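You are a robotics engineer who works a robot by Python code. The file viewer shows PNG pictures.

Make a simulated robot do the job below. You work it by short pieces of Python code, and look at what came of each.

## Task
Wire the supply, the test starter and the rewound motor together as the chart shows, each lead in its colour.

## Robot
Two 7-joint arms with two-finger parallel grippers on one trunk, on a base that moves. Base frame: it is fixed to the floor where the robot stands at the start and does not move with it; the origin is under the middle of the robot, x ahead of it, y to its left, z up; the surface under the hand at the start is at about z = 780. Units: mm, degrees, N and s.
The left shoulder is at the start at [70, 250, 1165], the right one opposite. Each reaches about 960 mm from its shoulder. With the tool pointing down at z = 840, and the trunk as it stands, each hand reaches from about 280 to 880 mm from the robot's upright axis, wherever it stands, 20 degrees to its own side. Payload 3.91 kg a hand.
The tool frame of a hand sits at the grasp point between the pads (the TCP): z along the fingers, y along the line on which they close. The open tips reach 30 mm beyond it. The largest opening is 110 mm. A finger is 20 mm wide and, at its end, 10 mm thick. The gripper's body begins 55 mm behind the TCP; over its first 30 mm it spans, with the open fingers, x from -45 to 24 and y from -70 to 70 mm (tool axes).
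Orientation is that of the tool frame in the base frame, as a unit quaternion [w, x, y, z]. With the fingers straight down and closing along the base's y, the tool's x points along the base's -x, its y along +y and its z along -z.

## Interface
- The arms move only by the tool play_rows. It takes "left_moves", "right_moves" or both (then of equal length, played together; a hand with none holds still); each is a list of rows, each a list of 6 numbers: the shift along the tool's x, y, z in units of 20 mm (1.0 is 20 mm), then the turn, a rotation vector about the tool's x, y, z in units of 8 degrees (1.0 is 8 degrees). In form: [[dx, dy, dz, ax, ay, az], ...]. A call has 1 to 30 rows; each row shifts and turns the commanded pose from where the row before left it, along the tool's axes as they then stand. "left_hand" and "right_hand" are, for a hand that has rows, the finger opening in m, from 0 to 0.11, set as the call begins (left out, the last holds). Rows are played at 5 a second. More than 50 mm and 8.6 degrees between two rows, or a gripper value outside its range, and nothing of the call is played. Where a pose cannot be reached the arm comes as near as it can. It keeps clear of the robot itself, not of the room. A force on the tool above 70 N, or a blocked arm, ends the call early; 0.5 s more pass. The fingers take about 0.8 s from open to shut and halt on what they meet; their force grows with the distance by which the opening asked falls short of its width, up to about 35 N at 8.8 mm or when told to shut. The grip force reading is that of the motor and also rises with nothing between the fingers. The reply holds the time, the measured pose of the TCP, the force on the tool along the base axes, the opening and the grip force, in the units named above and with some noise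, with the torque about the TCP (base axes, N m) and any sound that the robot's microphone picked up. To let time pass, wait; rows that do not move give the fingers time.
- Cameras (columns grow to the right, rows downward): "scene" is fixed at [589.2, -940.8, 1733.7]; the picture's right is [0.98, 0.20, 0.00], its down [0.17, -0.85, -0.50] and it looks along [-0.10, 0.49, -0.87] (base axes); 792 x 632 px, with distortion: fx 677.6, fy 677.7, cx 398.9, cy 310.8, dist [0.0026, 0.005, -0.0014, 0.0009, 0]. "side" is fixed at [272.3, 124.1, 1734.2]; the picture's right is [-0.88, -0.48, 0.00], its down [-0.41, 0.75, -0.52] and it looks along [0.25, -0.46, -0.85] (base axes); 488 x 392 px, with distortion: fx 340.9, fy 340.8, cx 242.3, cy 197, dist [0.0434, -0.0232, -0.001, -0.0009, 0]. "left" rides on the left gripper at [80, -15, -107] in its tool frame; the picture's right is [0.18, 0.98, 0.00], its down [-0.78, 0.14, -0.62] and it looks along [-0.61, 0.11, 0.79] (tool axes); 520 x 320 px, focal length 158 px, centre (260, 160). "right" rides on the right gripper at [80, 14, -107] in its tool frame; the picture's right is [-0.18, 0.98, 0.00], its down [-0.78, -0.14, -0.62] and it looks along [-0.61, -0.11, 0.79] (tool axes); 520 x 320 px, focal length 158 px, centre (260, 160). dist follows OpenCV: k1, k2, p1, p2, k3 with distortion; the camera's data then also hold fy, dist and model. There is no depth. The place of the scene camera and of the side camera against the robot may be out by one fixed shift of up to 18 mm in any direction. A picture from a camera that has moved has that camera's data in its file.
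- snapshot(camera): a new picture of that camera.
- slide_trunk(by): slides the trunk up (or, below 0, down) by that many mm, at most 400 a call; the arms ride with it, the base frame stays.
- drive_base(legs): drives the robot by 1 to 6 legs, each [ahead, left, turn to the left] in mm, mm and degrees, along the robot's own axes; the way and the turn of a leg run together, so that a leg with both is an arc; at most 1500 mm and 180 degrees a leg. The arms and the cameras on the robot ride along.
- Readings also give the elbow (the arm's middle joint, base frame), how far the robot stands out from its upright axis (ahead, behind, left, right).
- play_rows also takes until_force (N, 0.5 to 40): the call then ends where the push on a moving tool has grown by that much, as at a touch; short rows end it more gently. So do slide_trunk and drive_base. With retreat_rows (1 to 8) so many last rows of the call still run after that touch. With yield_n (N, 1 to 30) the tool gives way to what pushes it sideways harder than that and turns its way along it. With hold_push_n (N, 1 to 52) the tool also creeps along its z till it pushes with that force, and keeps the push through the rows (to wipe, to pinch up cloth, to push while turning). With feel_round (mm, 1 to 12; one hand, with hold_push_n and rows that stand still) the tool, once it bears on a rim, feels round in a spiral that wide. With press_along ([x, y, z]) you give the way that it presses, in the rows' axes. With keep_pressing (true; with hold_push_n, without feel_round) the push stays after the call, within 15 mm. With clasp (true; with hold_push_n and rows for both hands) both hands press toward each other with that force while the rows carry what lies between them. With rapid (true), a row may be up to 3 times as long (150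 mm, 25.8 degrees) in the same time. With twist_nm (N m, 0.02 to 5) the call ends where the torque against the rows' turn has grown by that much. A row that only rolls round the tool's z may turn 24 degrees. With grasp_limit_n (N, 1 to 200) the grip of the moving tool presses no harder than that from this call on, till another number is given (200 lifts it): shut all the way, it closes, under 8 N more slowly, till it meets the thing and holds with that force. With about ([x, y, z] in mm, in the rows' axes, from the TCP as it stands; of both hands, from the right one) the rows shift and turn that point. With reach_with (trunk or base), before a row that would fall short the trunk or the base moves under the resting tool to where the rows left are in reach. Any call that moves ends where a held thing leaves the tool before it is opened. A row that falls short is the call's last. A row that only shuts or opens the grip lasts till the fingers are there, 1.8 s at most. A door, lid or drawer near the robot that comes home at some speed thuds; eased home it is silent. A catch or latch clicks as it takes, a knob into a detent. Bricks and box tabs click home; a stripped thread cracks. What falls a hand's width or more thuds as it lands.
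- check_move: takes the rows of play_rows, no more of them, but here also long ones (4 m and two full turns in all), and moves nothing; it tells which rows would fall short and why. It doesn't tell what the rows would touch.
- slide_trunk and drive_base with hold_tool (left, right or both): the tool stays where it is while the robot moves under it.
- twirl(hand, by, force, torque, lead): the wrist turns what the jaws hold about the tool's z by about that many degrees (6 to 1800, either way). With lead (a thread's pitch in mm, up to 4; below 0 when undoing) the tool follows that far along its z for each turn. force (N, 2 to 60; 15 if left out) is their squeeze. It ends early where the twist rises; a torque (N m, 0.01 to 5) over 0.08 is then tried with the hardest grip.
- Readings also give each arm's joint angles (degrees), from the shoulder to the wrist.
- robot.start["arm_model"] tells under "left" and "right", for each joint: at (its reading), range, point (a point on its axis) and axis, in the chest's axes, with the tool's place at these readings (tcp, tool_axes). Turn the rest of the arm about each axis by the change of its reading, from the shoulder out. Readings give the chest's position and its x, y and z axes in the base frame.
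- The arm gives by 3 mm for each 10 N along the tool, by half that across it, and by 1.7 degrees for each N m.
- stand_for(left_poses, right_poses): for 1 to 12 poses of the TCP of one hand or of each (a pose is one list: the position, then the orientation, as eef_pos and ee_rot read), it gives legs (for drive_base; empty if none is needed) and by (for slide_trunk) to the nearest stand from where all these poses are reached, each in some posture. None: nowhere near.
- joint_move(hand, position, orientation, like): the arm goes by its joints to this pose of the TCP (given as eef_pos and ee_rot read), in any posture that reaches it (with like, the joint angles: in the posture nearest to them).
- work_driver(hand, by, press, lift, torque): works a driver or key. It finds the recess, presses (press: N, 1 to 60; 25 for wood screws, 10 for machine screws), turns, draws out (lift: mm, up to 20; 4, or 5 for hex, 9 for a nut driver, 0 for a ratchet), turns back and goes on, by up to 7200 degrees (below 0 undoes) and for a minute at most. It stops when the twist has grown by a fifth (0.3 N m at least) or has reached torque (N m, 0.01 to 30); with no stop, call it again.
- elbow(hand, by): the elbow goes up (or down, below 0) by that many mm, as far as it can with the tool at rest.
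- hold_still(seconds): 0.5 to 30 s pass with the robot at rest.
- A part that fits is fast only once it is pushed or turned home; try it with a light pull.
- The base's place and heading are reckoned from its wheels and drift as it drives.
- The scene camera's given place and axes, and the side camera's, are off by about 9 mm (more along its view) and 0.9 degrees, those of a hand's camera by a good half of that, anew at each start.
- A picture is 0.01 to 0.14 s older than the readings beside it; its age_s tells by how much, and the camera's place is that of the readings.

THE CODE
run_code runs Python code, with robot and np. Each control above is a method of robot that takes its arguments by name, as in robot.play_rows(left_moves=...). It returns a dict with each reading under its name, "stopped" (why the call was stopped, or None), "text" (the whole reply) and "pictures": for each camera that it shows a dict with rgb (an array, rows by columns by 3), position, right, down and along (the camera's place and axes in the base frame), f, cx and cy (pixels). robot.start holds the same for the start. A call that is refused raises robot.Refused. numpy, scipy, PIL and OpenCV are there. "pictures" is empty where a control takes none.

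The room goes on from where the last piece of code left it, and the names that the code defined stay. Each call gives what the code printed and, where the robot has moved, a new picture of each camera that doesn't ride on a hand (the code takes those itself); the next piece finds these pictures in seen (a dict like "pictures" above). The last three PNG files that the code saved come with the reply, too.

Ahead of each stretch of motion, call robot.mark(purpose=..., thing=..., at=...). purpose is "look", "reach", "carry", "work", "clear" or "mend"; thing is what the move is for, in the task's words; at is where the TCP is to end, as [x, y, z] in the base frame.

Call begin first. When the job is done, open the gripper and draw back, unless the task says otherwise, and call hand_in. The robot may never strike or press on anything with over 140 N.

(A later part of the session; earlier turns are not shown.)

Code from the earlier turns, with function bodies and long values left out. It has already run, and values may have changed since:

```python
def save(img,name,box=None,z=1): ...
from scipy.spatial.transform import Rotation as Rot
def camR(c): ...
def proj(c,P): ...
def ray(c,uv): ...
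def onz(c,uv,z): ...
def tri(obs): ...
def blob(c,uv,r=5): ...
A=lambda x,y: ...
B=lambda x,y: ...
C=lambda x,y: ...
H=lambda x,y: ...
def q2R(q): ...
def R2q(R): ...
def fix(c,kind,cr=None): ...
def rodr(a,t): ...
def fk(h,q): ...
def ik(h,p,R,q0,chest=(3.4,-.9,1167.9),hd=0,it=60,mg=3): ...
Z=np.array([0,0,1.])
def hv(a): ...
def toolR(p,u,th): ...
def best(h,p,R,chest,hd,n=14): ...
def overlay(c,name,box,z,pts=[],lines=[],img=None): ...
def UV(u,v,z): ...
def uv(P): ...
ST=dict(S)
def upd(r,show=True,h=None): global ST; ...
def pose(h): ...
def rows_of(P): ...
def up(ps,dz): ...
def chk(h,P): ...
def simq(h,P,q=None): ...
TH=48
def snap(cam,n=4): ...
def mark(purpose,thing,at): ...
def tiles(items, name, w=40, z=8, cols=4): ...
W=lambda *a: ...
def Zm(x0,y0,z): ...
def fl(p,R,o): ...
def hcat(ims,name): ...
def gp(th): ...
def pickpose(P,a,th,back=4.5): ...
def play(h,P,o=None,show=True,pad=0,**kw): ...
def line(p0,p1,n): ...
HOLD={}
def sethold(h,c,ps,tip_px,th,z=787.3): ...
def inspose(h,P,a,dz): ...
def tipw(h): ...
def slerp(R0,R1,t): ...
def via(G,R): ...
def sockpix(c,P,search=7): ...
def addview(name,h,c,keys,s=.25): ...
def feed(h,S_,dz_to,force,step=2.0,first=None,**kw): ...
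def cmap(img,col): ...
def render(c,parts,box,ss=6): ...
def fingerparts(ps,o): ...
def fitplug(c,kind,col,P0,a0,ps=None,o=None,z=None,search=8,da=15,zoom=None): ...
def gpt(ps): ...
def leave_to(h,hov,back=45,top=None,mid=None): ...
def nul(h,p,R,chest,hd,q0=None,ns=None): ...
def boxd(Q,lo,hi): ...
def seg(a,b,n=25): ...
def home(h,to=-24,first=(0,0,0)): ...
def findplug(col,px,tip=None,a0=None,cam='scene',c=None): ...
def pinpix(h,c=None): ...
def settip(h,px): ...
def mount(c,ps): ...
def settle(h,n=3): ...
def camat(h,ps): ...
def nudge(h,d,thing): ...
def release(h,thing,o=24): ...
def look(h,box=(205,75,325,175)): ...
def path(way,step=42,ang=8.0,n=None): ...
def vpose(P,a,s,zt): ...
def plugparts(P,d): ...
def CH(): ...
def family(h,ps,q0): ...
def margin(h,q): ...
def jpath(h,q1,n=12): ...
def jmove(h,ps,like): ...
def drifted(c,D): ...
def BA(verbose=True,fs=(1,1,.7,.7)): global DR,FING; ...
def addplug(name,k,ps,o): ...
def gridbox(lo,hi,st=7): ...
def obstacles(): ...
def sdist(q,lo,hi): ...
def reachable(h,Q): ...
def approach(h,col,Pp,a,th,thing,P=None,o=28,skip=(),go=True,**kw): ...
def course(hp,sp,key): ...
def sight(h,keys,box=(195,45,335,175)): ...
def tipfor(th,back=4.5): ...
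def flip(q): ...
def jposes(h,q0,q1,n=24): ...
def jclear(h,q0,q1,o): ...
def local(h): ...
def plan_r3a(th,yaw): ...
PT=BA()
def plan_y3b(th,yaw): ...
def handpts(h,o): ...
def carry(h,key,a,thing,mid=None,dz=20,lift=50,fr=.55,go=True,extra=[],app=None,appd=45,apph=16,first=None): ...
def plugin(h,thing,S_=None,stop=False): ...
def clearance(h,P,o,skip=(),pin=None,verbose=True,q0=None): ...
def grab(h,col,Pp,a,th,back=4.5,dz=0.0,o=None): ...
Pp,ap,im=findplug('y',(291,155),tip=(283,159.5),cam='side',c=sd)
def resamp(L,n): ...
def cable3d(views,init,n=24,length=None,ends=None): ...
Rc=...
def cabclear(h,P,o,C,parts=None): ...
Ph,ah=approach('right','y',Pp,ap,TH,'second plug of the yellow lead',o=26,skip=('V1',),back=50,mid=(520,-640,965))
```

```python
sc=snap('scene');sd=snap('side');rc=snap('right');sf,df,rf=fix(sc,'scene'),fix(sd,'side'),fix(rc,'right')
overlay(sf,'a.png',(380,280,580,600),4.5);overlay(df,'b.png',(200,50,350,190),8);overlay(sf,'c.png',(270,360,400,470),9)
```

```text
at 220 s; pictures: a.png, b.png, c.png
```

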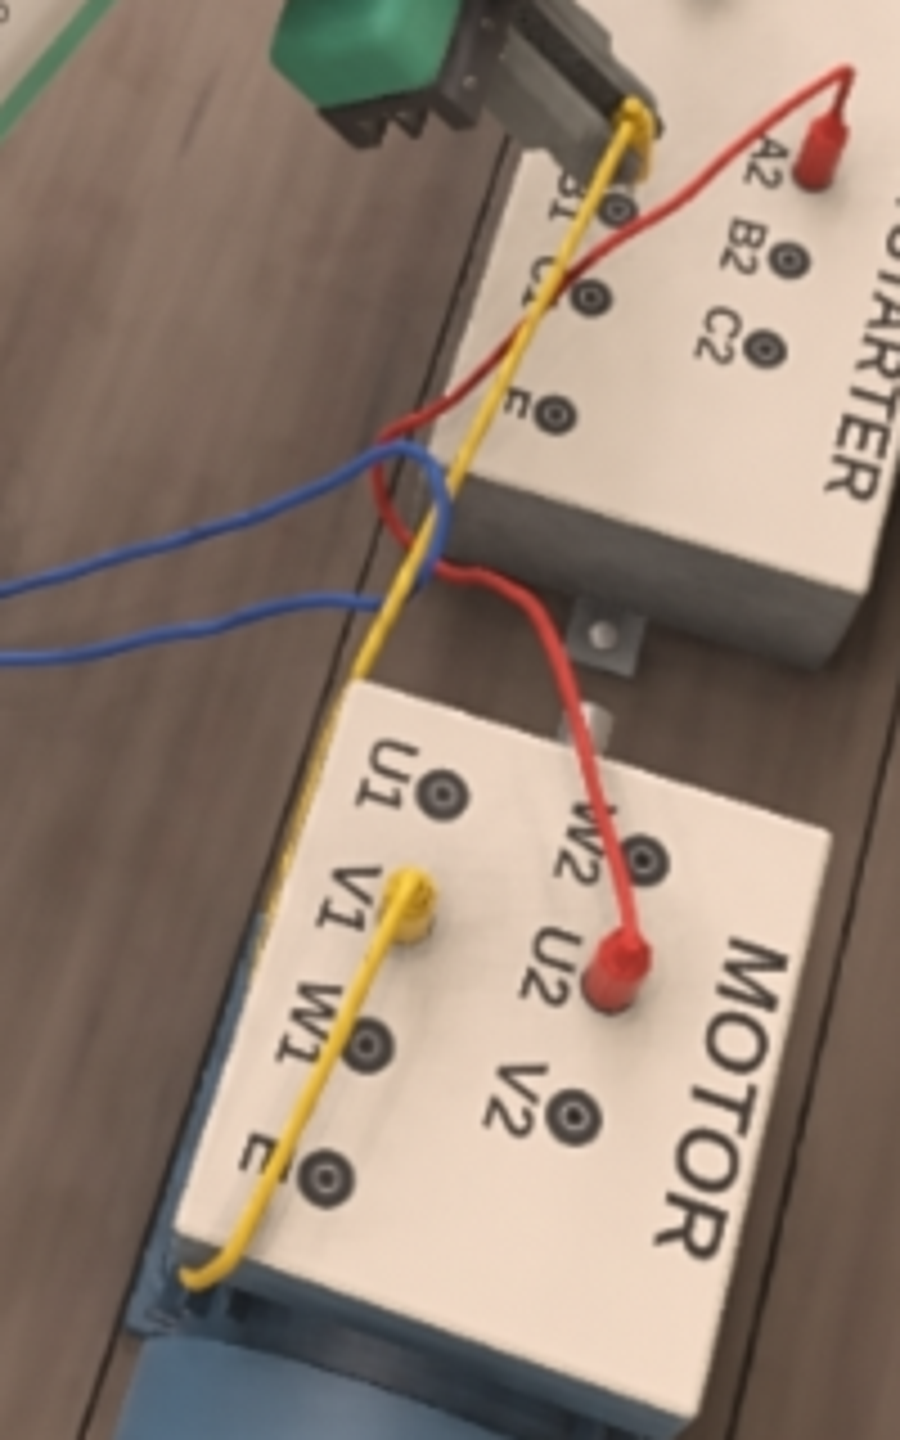

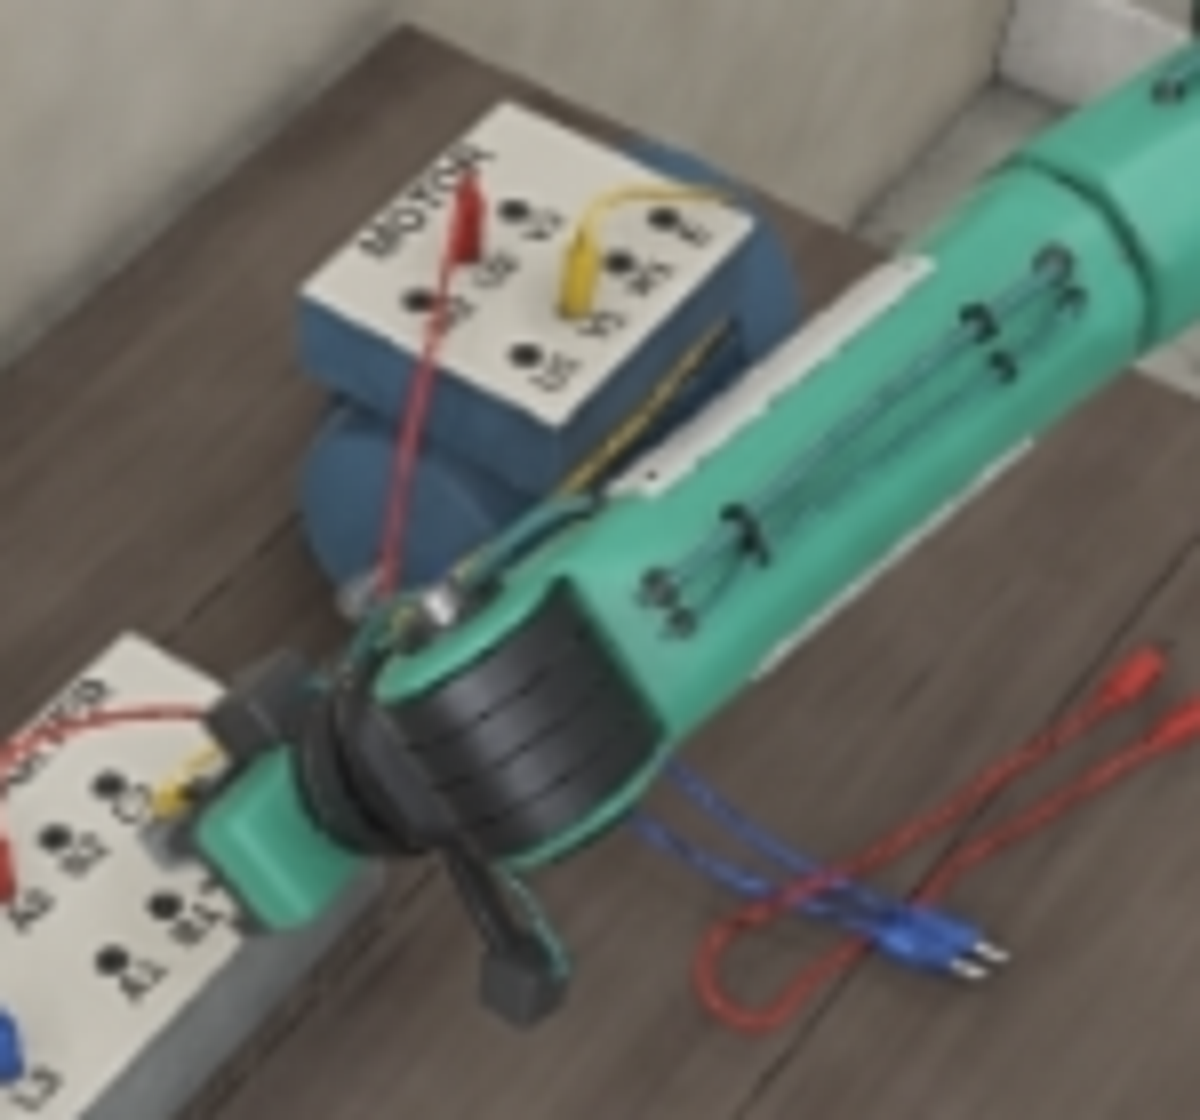

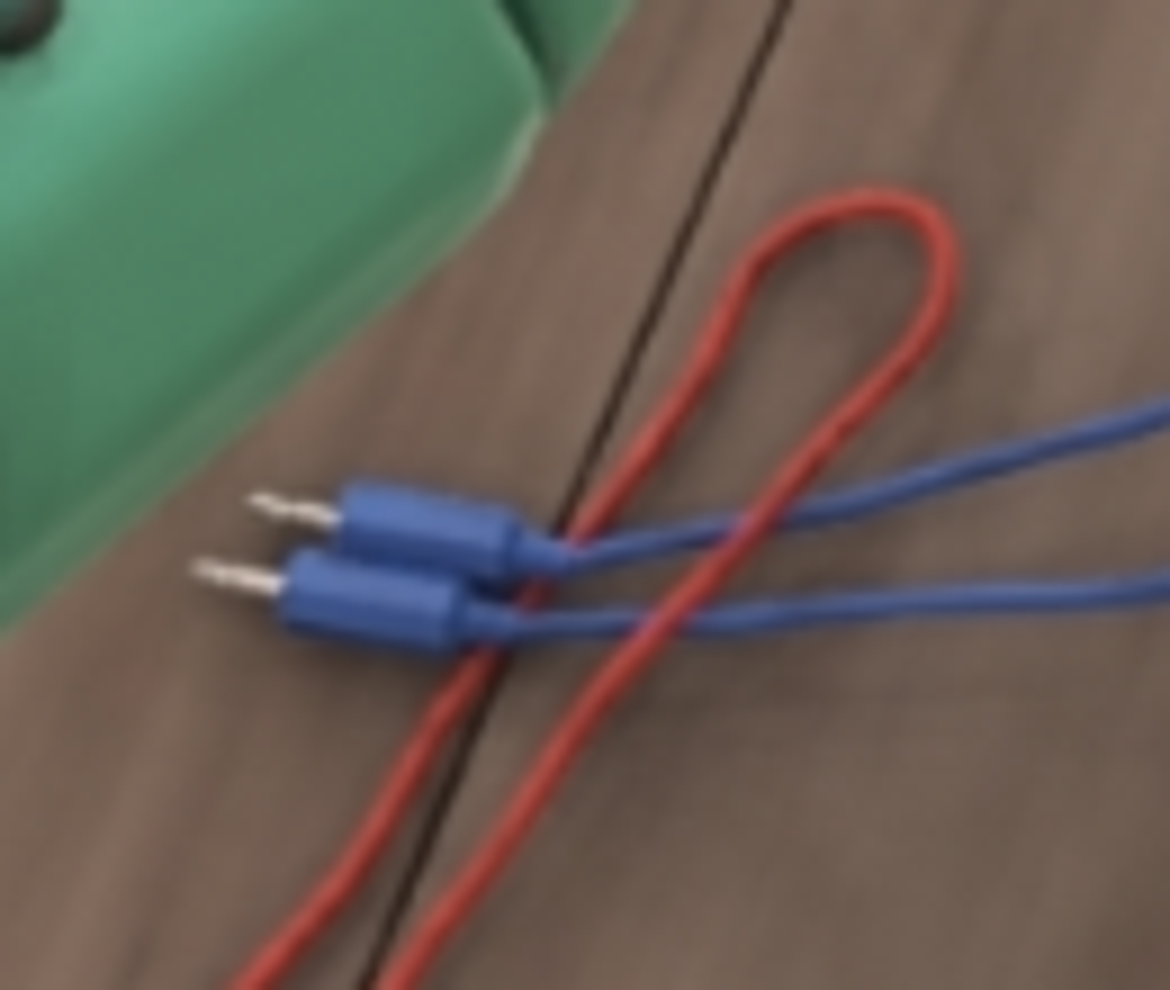

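```python
p0=pose('right');G0=gpt(p0);print(G0)
for aa in (174,190,160):
  R1=inspose('right',PT['B1'],aa,0)[1]
  way=[p0,via((600,-482,925),slerp(p0[1],R1,.15)),via((490,-565,985),slerp(p0[1],R1,.7)),via((420,-595,1030),R1)]
  P=path(way,step=34);print(len(P),clearance('right',P,12,pin=1),reachable('right',P))
```

```text
[ 645.7 -433.3  905. ]
clear plug/starter 20@0; tips/starter 42@0; tips/neck A2 54@0; fingers/starter 57@0; tips/plug A2 55@0 | elbow z min 949 margin 3 min |j6| 65 end [167, 125, -136, 141, 69, -99, 27]
right hand would fall short: row 7, 8, 9, 10, 11 (row 7: joint 4 at its end (1 is at the shoulder); short by 30.0 mm and 0.0 degrees; the last pose is in reach with the trunk moved by -200.0 mm; with reach_with the robot looks for a place from which the rows are in reach)
13 True False
clear plug/starter 20@0; tips/starter 42@0; tips/neck A2 54@0; fingers/starter 57@0; tips/plug A2 55@0 | elbow z min 1060 margin 3 min |j6| 55 end [126, 118, -109, 141, 84, -71, 14]
right hand would fall short: row 8, 9, 10, 11, 12 (row 8: joint 4 at its end (1 is at the shoulder); short by 12.0 mm and 1.0 degrees; the last pose is in reach with the trunk moved by -100.0 mm; with reach_with the robot looks for a place from which the rows are in reach)
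14 True False
clear plug/starter 20@0; tips/starter 42@0; tips/neck A2 54@0; fingers/starter 57@0; tips/plug A2 55@0 | elbow z min 1027 margin 3 min |j6| 74 end [167, 112, -144, 141, 64, -99, 51]
right hand would fall short: row 7, 8, 9, 10, 11 (row 7: joint 4 at its end (1 is at the shoulder); short by 35.0 mm and 2.0 degrees; the last pose is in reach with the trunk moved by -200.0 mm; with reach_with the robot looks for a place from which the rows are in reach)
13 True False
at 222 s; pictures: scene, side
```

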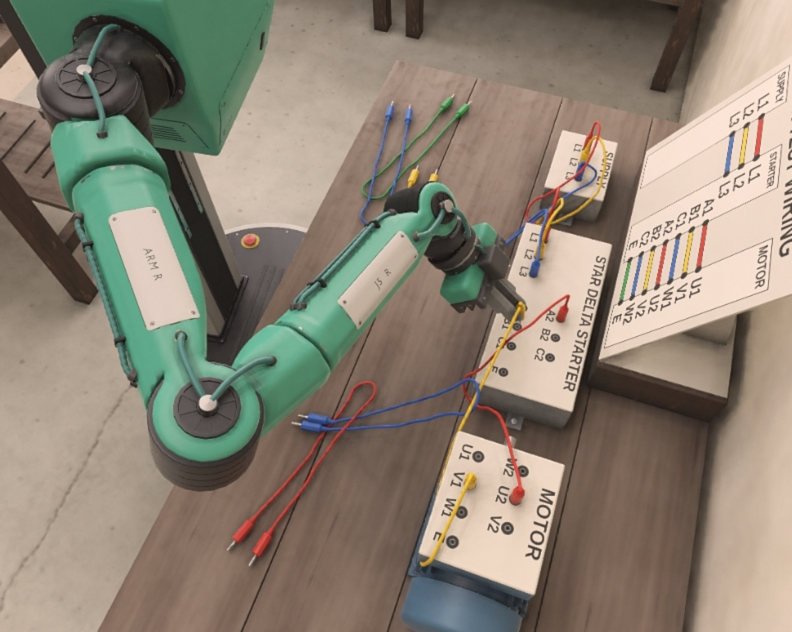

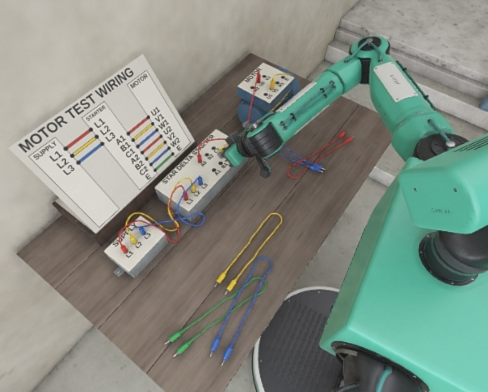

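```python
def pitched(h,a,pit):
    R=inspose(h,PT['B1'],a,0)[1];ax=np.cross(-Z,hv(a));return Rot.from_rotvec(ax*np.radians(pit)).as_matrix()@R
for aa,pit in ((174,40),(160,45),(174,55),(190,45)):
  R1=pitched('right',aa,pit);print(R1[:,2])
  way=[p0,via((600,-482,925),slerp(p0[1],R1,.15)),via((490,-565,985),slerp(p0[1],R1,.7)),via((420,-595,1030),R1)]
  P=path(way,step=34);print(aa,pit,len(P),clearance('right',P,12,pin=1),reachable('right',P))
```

```text
[ 0. -0. -1.]
clear plug/starter 20@0; tips/starter 42@0; tips/neck A2 54@0; fingers/starter 57@0; tips/plug A2 55@0 | elbow z min 1124 margin 10 min |j6| 73 end [100, 91, -85, 133, 99, -100, 49]
174 40 13 True True
[-0.  0. -1.]
clear plug/starter 20@0; tips/starter 42@0; tips/neck A2 54@0; fingers/starter 57@0; tips/plug A2 55@0 | elbow z min 1124 margin 12 min |j6| 74 end [99, 89, -85, 130, 102, -102, 63]
160 45 13 True True
[-0.2  0.  -1. ]
clear plug/starter 20@0; tips/starter 42@0; tips/neck A2 54@0; fingers/starter 57@0; tips/plug A2 55@0 | elbow z min 1124 margin 7 min |j6| 74 end [100, 84, -88, 125, 108, -108, 49]
174 55 13 True True
[-0.1 -0.  -1. ]
clear plug/starter 20@0; tips/starter 42@0; tips/neck A2 54@0; fingers/starter 57@0; tips/plug A2 55@0 | elbow z min 1124 margin 12 min |j6| 72 end [101, 88, -87, 131, 102, -103, 33]
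190 45 13 True True
at 222 s; pictures: scene, side
```

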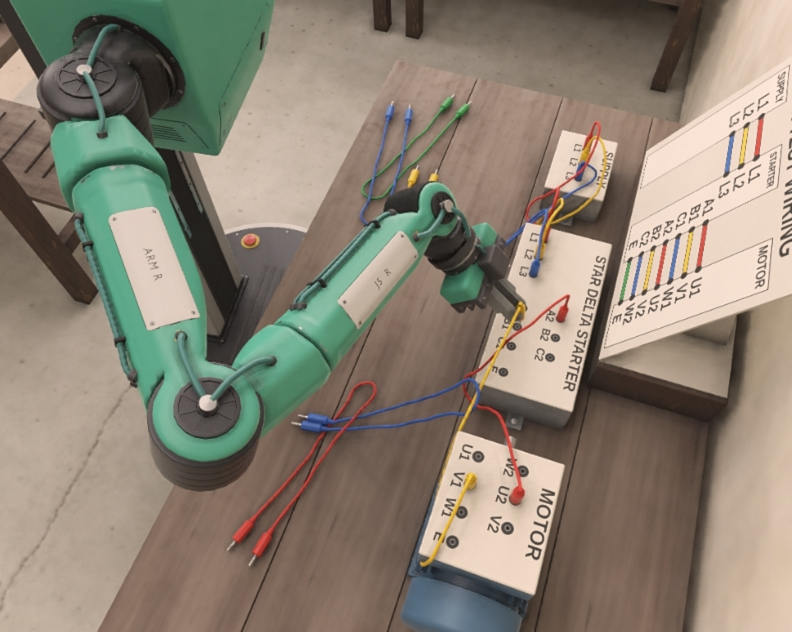

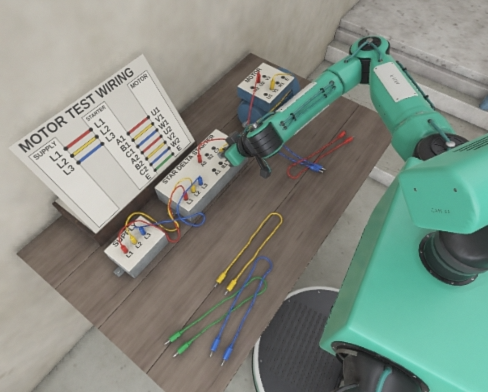

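```python
R1=pitched('right',174,38)
way=[p0,via((598,-478,925),slerp(p0[1],R1,.15)),via((490,-560,985),slerp(p0[1],R1,.7)),via((420,-590,1030),R1)]
P=path(way,step=34)
if clearance('right',P,12,pin=1) and reachable('right',P):
    mark('mend','yellow lead caught on the motor box',P[-1][0]);r=play('right',P)
    rc=settle('right');sc=snap('scene');sd=snap('side');sf,df,rf=fix(sc,'scene'),fix(sd,'side'),fix(rc,'right')
    overlay(sf,'a.png',(220,280,600,632),3);overlay(df,'b.png',(200,50,370,200),6);save(rc,'c.png',z=2)
```

```text
clear plug/starter 20@0; tips/starter 42@0; tips/neck A2 54@0; fingers/starter 57@0; tips/plug A2 55@0 | elbow z min 1124 margin 9 min |j6| 74 end [100, 91, -85, 135, 98, -98, 50]
right t 225.0 p [415.7, -591.1, 1053.3] F [-0.7, 0.2, -0.2] open 11.2 grip 34.7 q [97, 91, -82, 135, 98, -98, 49]
{"right joints allow a turn about the tool's z of": [120.0, -220.0], 'stops so far': '1, the hardest at 85 N'}
at 225 s; pictures: scene, side, a.png, b.png, c.png
```

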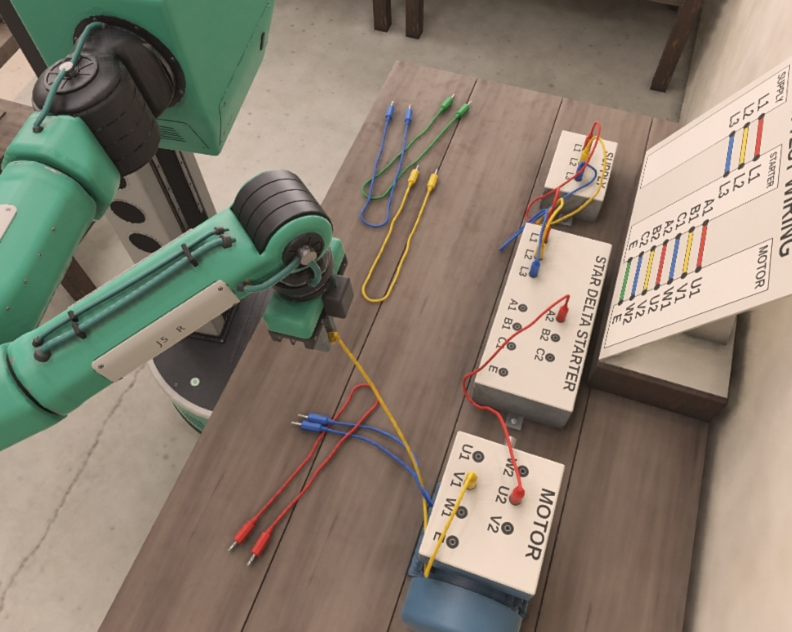

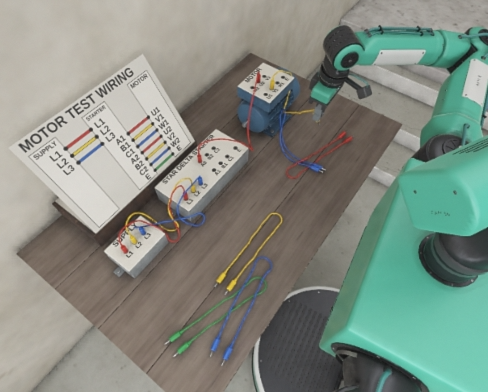

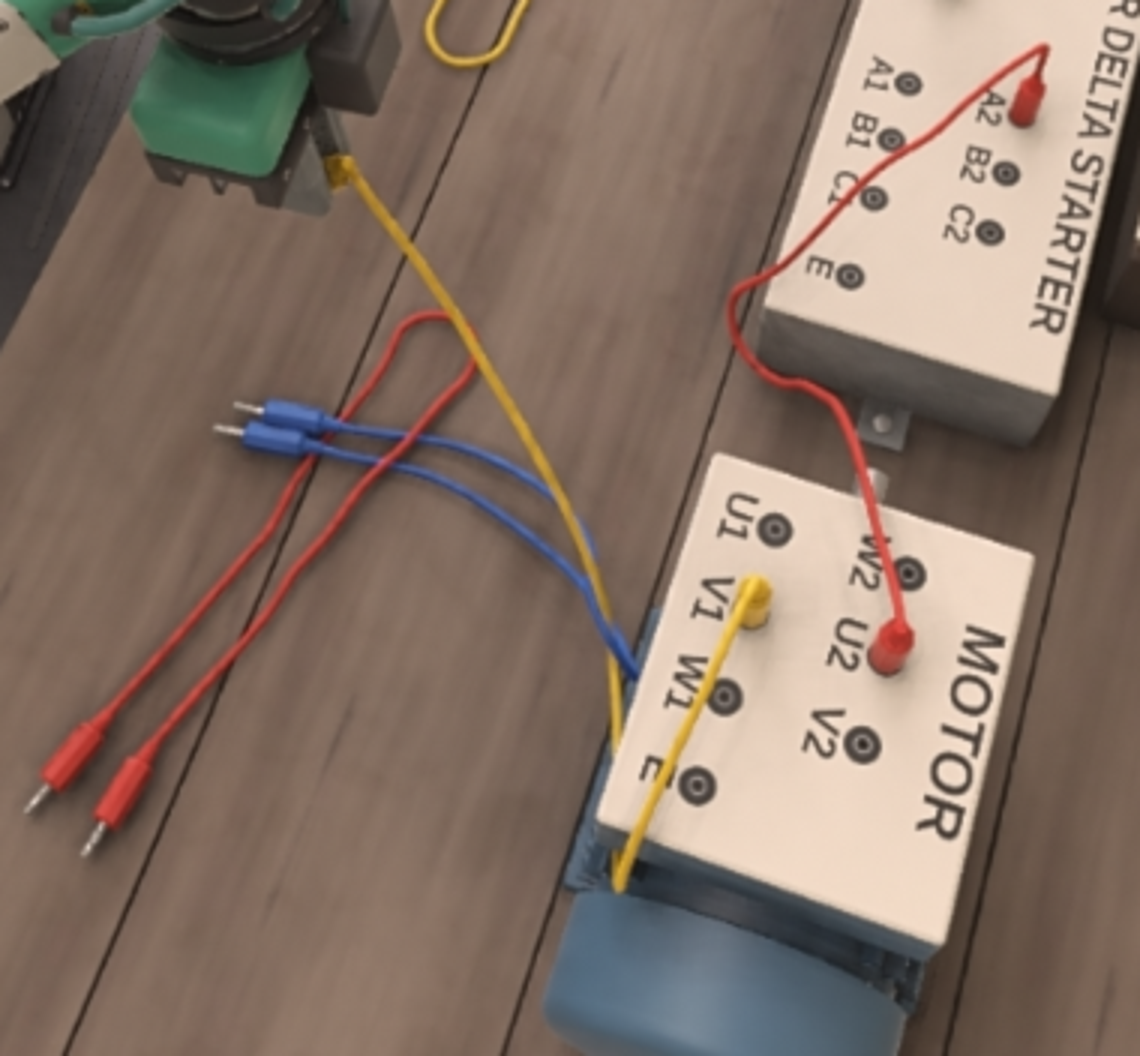

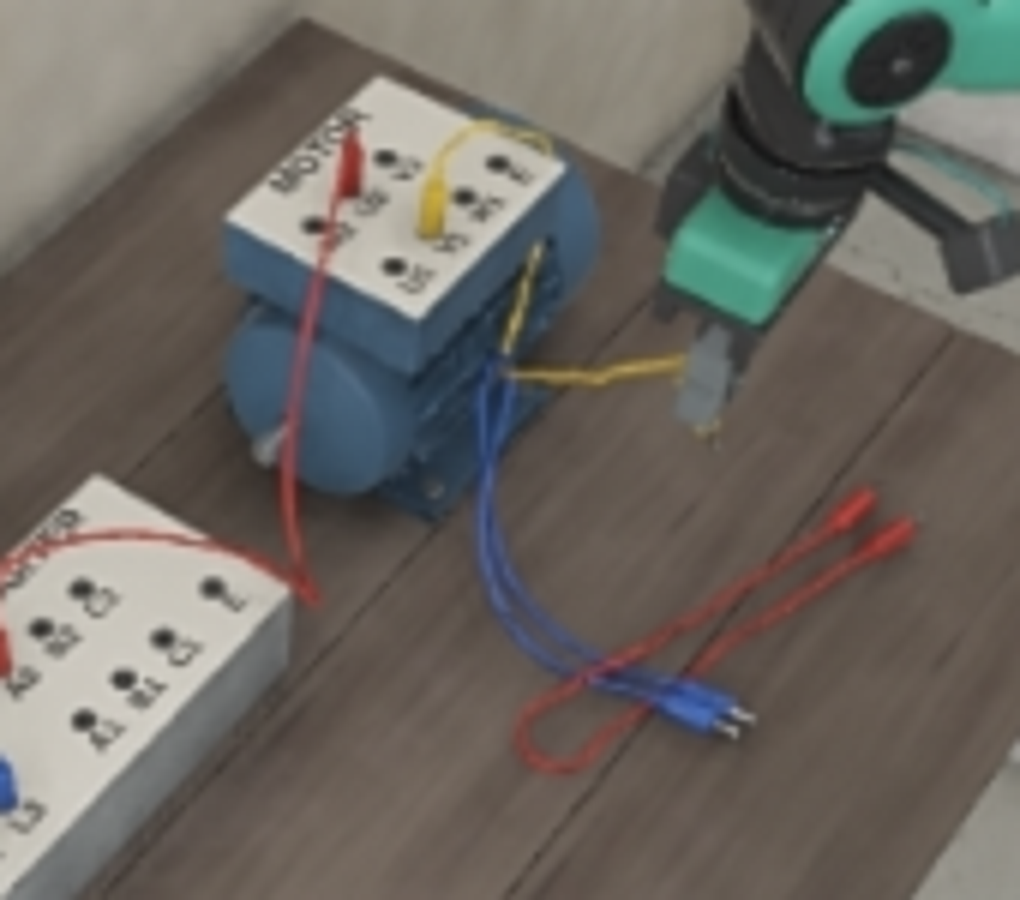

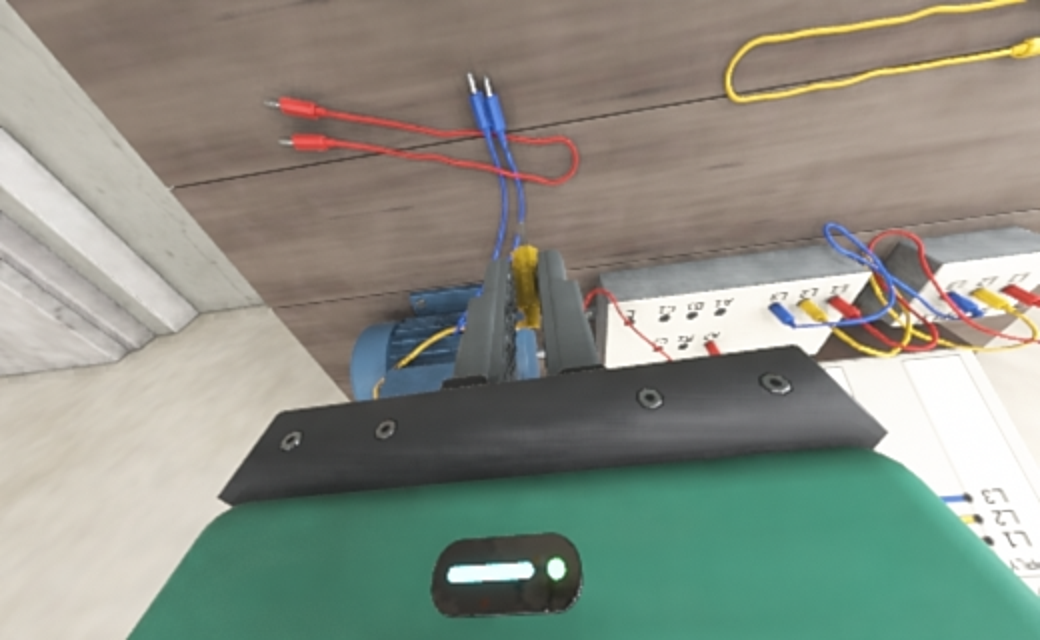

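```python
p0=pose('right');G0=gpt(p0);print(G0,ST['right_elbow'],ST['chest position'])
for aa,pit,G in ((174,38,(225,-750,1000)),(190,38,(225,-750,1000)),(200,45,(225,-750,1000)),(174,45,(225,-780,980))):
  R1=pitched('right',aa,pit)
  way=[p0,via((340,-680,1015),slerp(p0[1],R1,.5)),via(G,R1)]
  P=path(way,step=34);print(aa,pit,len(P),clearance('right',P,12,pin=1),reachable('right',P),simq('right',P)[-1][2][3].round())
```

```text
[ 423.9 -589.5 1027.3] [125.2, -829.6, 1168.6] [53.4, -177.8, 1165.9]
clear tips/motor 178@0; plug/motor 184@0; fingers/motor 187@0; tips/motor body 188@0; plug/bench 191@11 | elbow z min 1123 margin 9 min |j6| 98 end [99, 136, -83, 134, 94, -100, 4]
174 38 12 True True [-153. -718. 1123.]
clear tips/motor 178@0; plug/motor 184@0; fingers/motor 187@0; tips/motor body 188@0; plug/bench 191@11 | elbow z min 1121 margin 9 min |j6| 98 end [100, 136, -83, 133, 95, -101, -12]
190 38 12 True True [-152. -719. 1121.]
clear tips/motor 178@0; plug/motor 184@0; fingers/motor 187@0; tips/motor body 188@0; plug/bench 194@11 | elbow z min 1133 margin 9 min |j6| 98 end [98, 131, -83, 133, 94, -106, -19]
200 45 12 True True [-131. -739. 1133.]
clear plug/bench 174@12; tips/motor 178@0; plug/motor 184@0; fingers/motor 187@0; tips/motor body 188@0 | elbow z min 1137 margin 10 min |j6| 98 end [96, 132, -87, 128, 92, -102, 2]
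174 45 13 True True [-133. -737. 1137.]
at 225 s; pictures: scene, side
```

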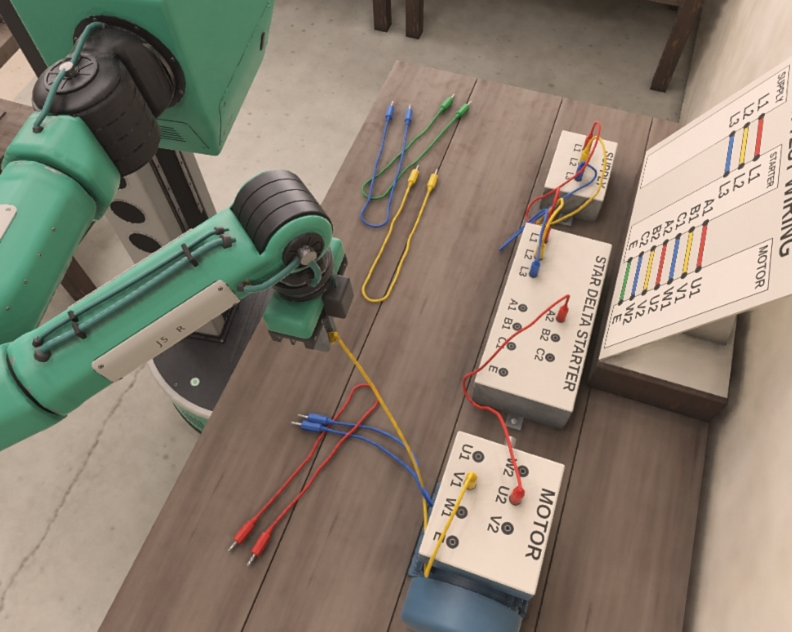

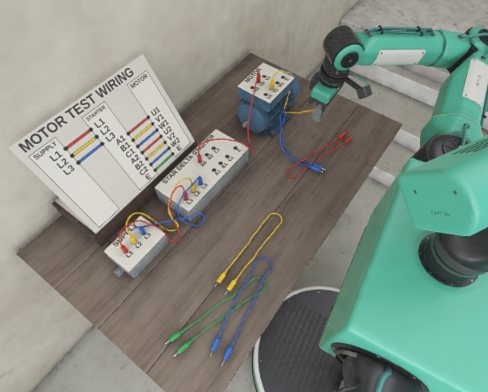

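```python
R1=pitched('right',178,42)
way=[p0,via((340,-685,1015),slerp(p0[1],R1,.5)),via((222,-755,1000),R1)]
P=path(way,step=30)
if clearance('right',P,12,pin=1) and reachable('right',P):
    mark('mend','yellow lead caught on the motor box',P[-1][0]);r=play('right',P)
    rc=settle('right');sc=snap('scene');sd=snap('side');sf,df,rf=fix(sc,'scene'),fix(sd,'side'),fix(rc,'right')
    overlay(sf,'a.png',(120,280,600,632),2.5);overlay(df,'b.png',(200,50,400,200),5);save(rc,'c.png',z=2)
```

```text
clear tips/motor 178@0; plug/motor 184@0; fingers/motor 187@0; tips/motor body 188@0; plug/bench 192@12 | elbow z min 1129 margin 10 min |j6| 98 end [98, 134, -83, 133, 95, -103, 1]
right t 228.5 p [215.4, -757.6, 1026.4] F [0.2, -0.3, -0.2] open 11.2 grip 35.3 q [91, 135, -80, 133, 97, -98, 0]
{"right joints allow a turn about the tool's z of": [170.0, -170.0], 'stops so far': '1, the hardest at 85 N'}
at 229 s; pictures: scene, side, a.png, b.png, c.png
```

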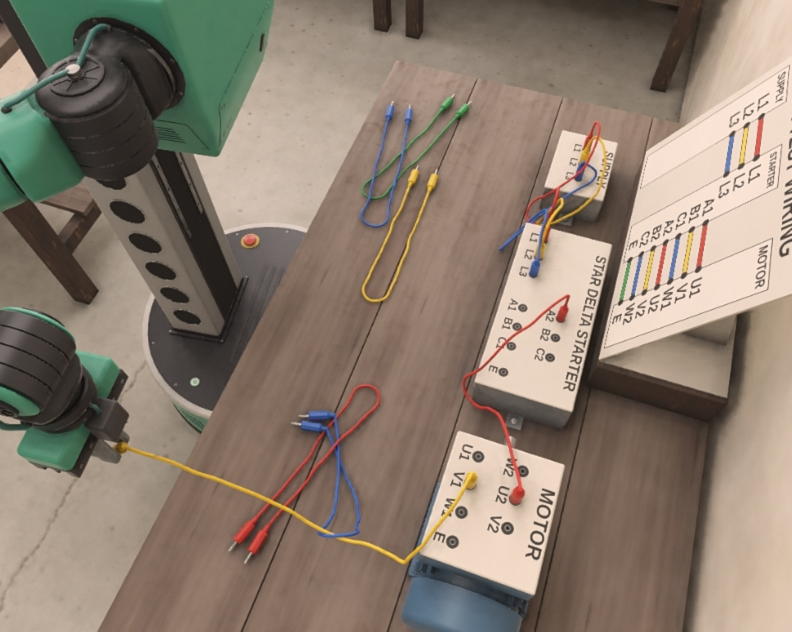

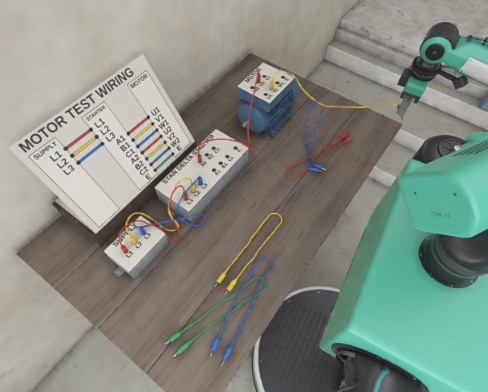

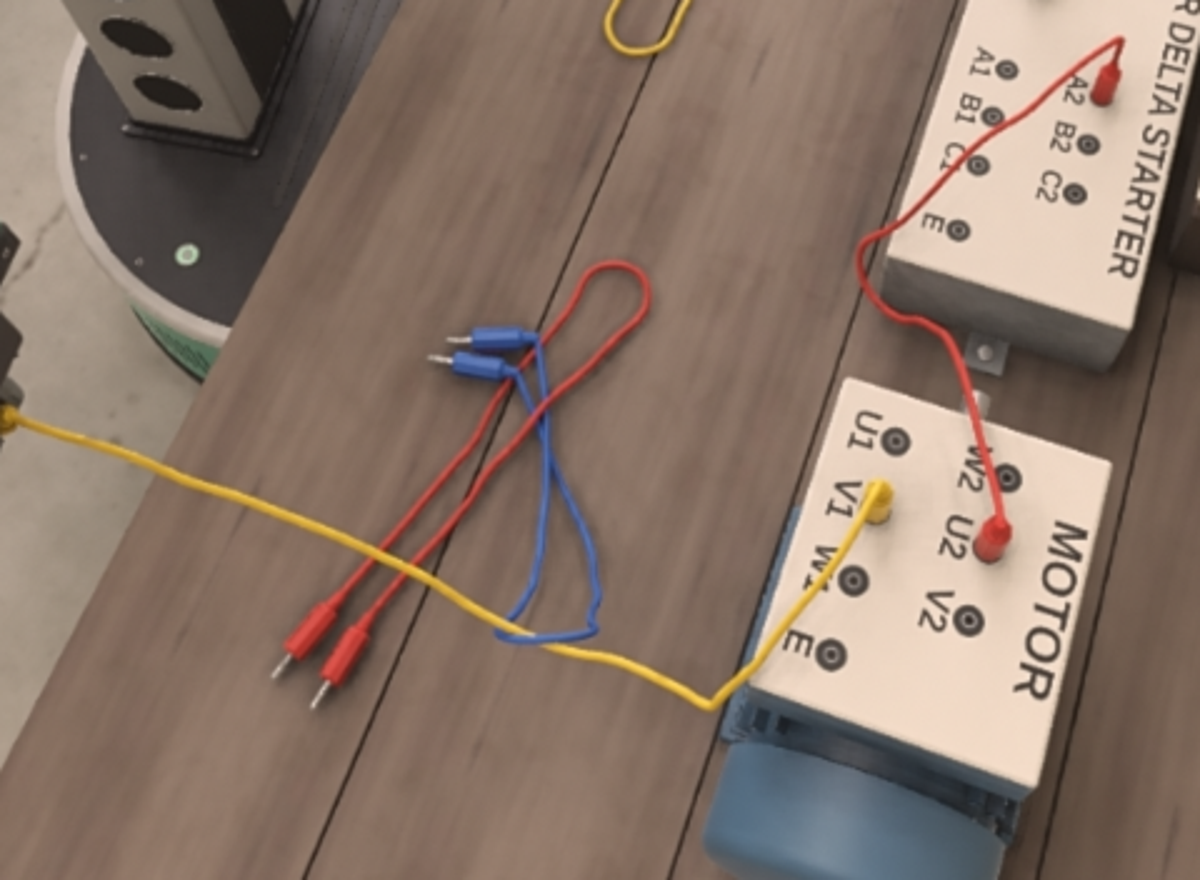

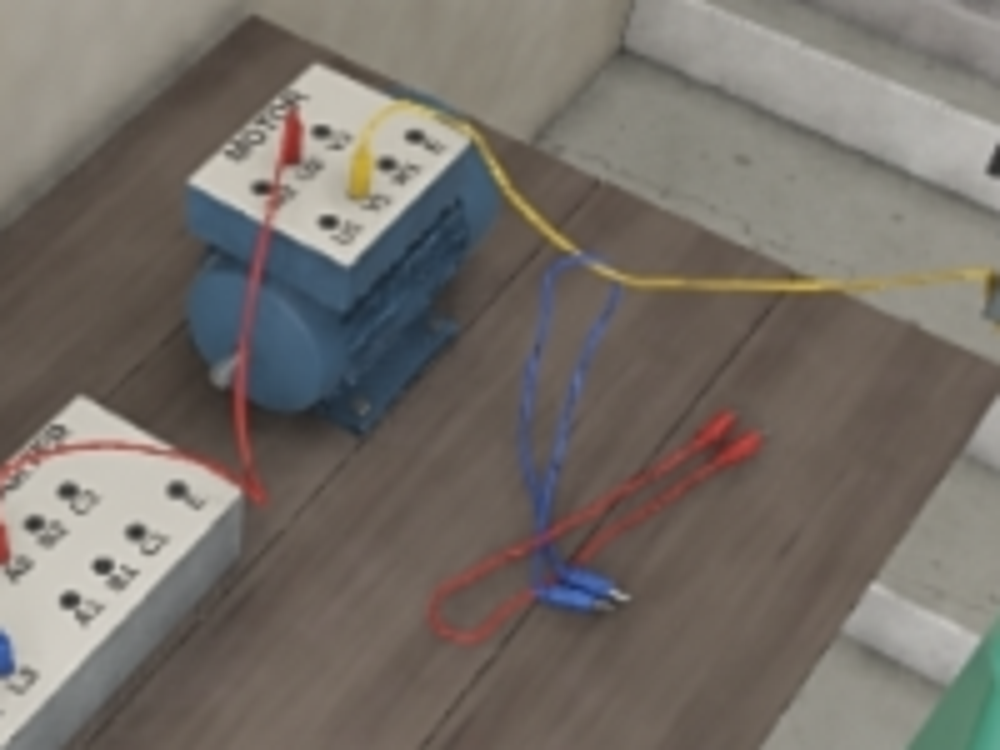

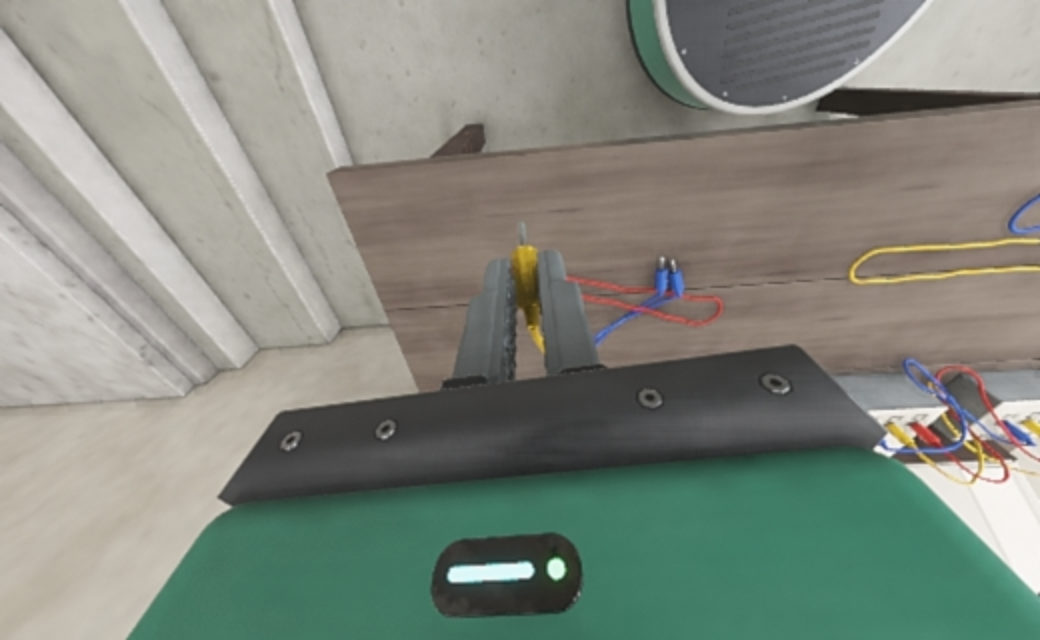

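```python
p0=pose('right');G0=gpt(p0)
Yc=cable3d([(sf,np.array([(878,490),(830,570),(770,645),(710,705),(650,675),(600,655),(550,648),(490,620),(410,570),(300,525),(180,478),(60,435),(20,418)])/2.5+[120,280]),(df,np.array([(362,150),(375,115),(405,105),(465,128),(500,180),(560,245),(630,283),(800,285),(985,275)])/5+[200,50])],
  [PT['V1']+Z*42,[595,-740,1020],[555,-795,985],[460,-770,930],[340,-760,960],tipw('right')-p0[1]@np.array([np.cos(np.radians(48)),0,np.sin(np.radians(48))])*57]);print(Yc.round()[::2],Yc[-1])
for aa,pit,G in ((178,42,(120,-725,910)),(178,55,(120,-720,910)),(170,60,(125,-700,900))):
  R1=pitched('right',aa,pit)
  P=path([p0,via(G,R1)],step=25);print(aa,pit,len(P),clearance('right',P,12,pin=1),reachable('right',P),simq('right',P)[-1][2][3].round(), np.linalg.norm(P[-1][0]+R1@(HOLD['right']['tip']-57*np.array([.669,0,.743]))-PT['V1']-Z*42))
```

```text
cost 10.4 length 504
[[ 611. -706.  996.]
 [ 596. -747.  996.]
 [ 576. -778.  969.]
 [ 555. -799.  934.]
 [ 521. -790.  912.]
 [ 481. -784.  897.]
 [ 439. -777.  897.]
 [ 403. -767.  917.]
 [ 364. -764.  937.]
 [ 326. -761.  957.]
 [ 288. -759.  978.]
 [ 250. -758. 1000.]] [ 235.6 -756.3 1015.1]
clear plug/bench 145@7; tips/bench 145@9; fingers/bench 163@9; body/bench 213@9; forearm/bench 289@7 | elbow z min 1112 margin 3 min |j6| 5 end [2, 144, -90, 139, 161, -5, -70]
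right hand would fall short: row 5, 6, 7, 8 (row 5: joint 2 at its end (1 is at the shoulder); short by 18.0 mm and 0.0 degrees; another posture of the arm reaches the last pose; with reach_with the robot looks for a place from which the rows are in reach)
178 42 10 True False [ 105. -678. 1473.] 482.0056206796301
clear tips/bench 145@9; plug/bench 151@9; fingers/bench 161@9; body/bench 199@9; camera/bench 290@9 | elbow z min 1161 margin 3 min |j6| 89 end [80, 144, -97, 140, 85, -89, -2]
178 55 10 True True [-194. -676. 1210.] 479.2722359954317
clear tips/bench 136@9; plug/bench 142@9; fingers/bench 150@9; body/bench 183@9; camera/bench 278@9 | elbow z min 1161 margin 3 min |j6| 96 end [84, 140, -100, 141, 86, -96, 11]
170 60 10 True True [-176. -700. 1187.] 475.4177074166801
at 229 s; pictures: scene, side
```

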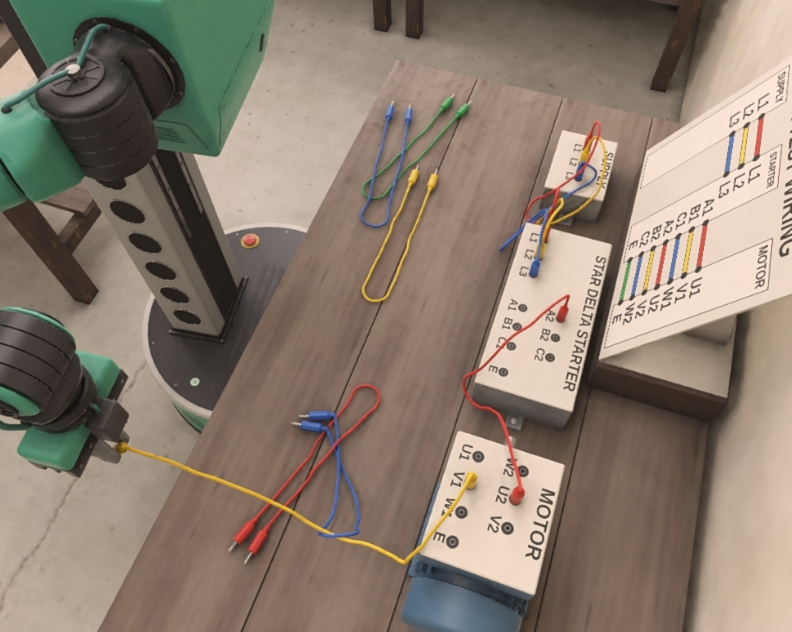

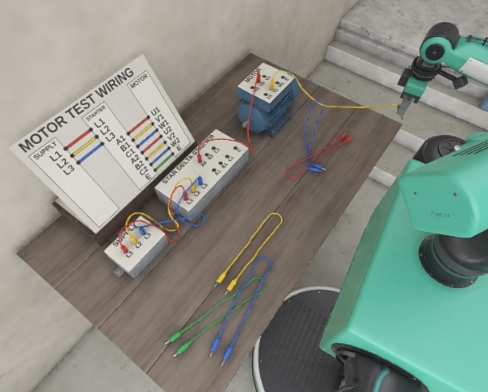

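```python
R1=pitched('right',174,62)
P=path([p0,via((117,-722,908),R1)],step=22)
print(np.linalg.norm(P[-1][0]+R1@(HOLD['right']['tip']-57*np.array([.669,0,.743]))-PT['V1']-Z*42))
if clearance('right',P,12,pin=1) and reachable('right',P):
    mark('mend','yellow lead caught on the motor box',P[-1][0]);r=play('right',P)
    rc=settle('right');sc=snap('scene');sd=snap('side');sf,df,rf=fix(sc,'scene'),fix(sd,'side'),fix(rc,'right')
    overlay(sf,'a.png',(40,280,600,632),2.2);overlay(df,'b.png',(200,50,450,200),4)
```

```text
481.8224124003021
clear tips/bench 145@10; plug/bench 151@10; fingers/bench 159@10; body/bench 188@10; forearm/bench 288@10 | elbow z min 1161 margin 6 min |j6| 98 end [83, 140, -98, 138, 86, -98, 4]
right t 231.2 p [120.9, -723.4, 933.8] F [0.1, -1.1, 0.8] open 11.2 grip 35.4 q [79, 140, -97, 138, 86, -93, 4]
{"right joints allow a turn about the tool's z of": [170.0, -170.0], 'stops so far': '1, the hardest at 85 N'}
at 232 s; pictures: scene, side, a.png, b.png
```

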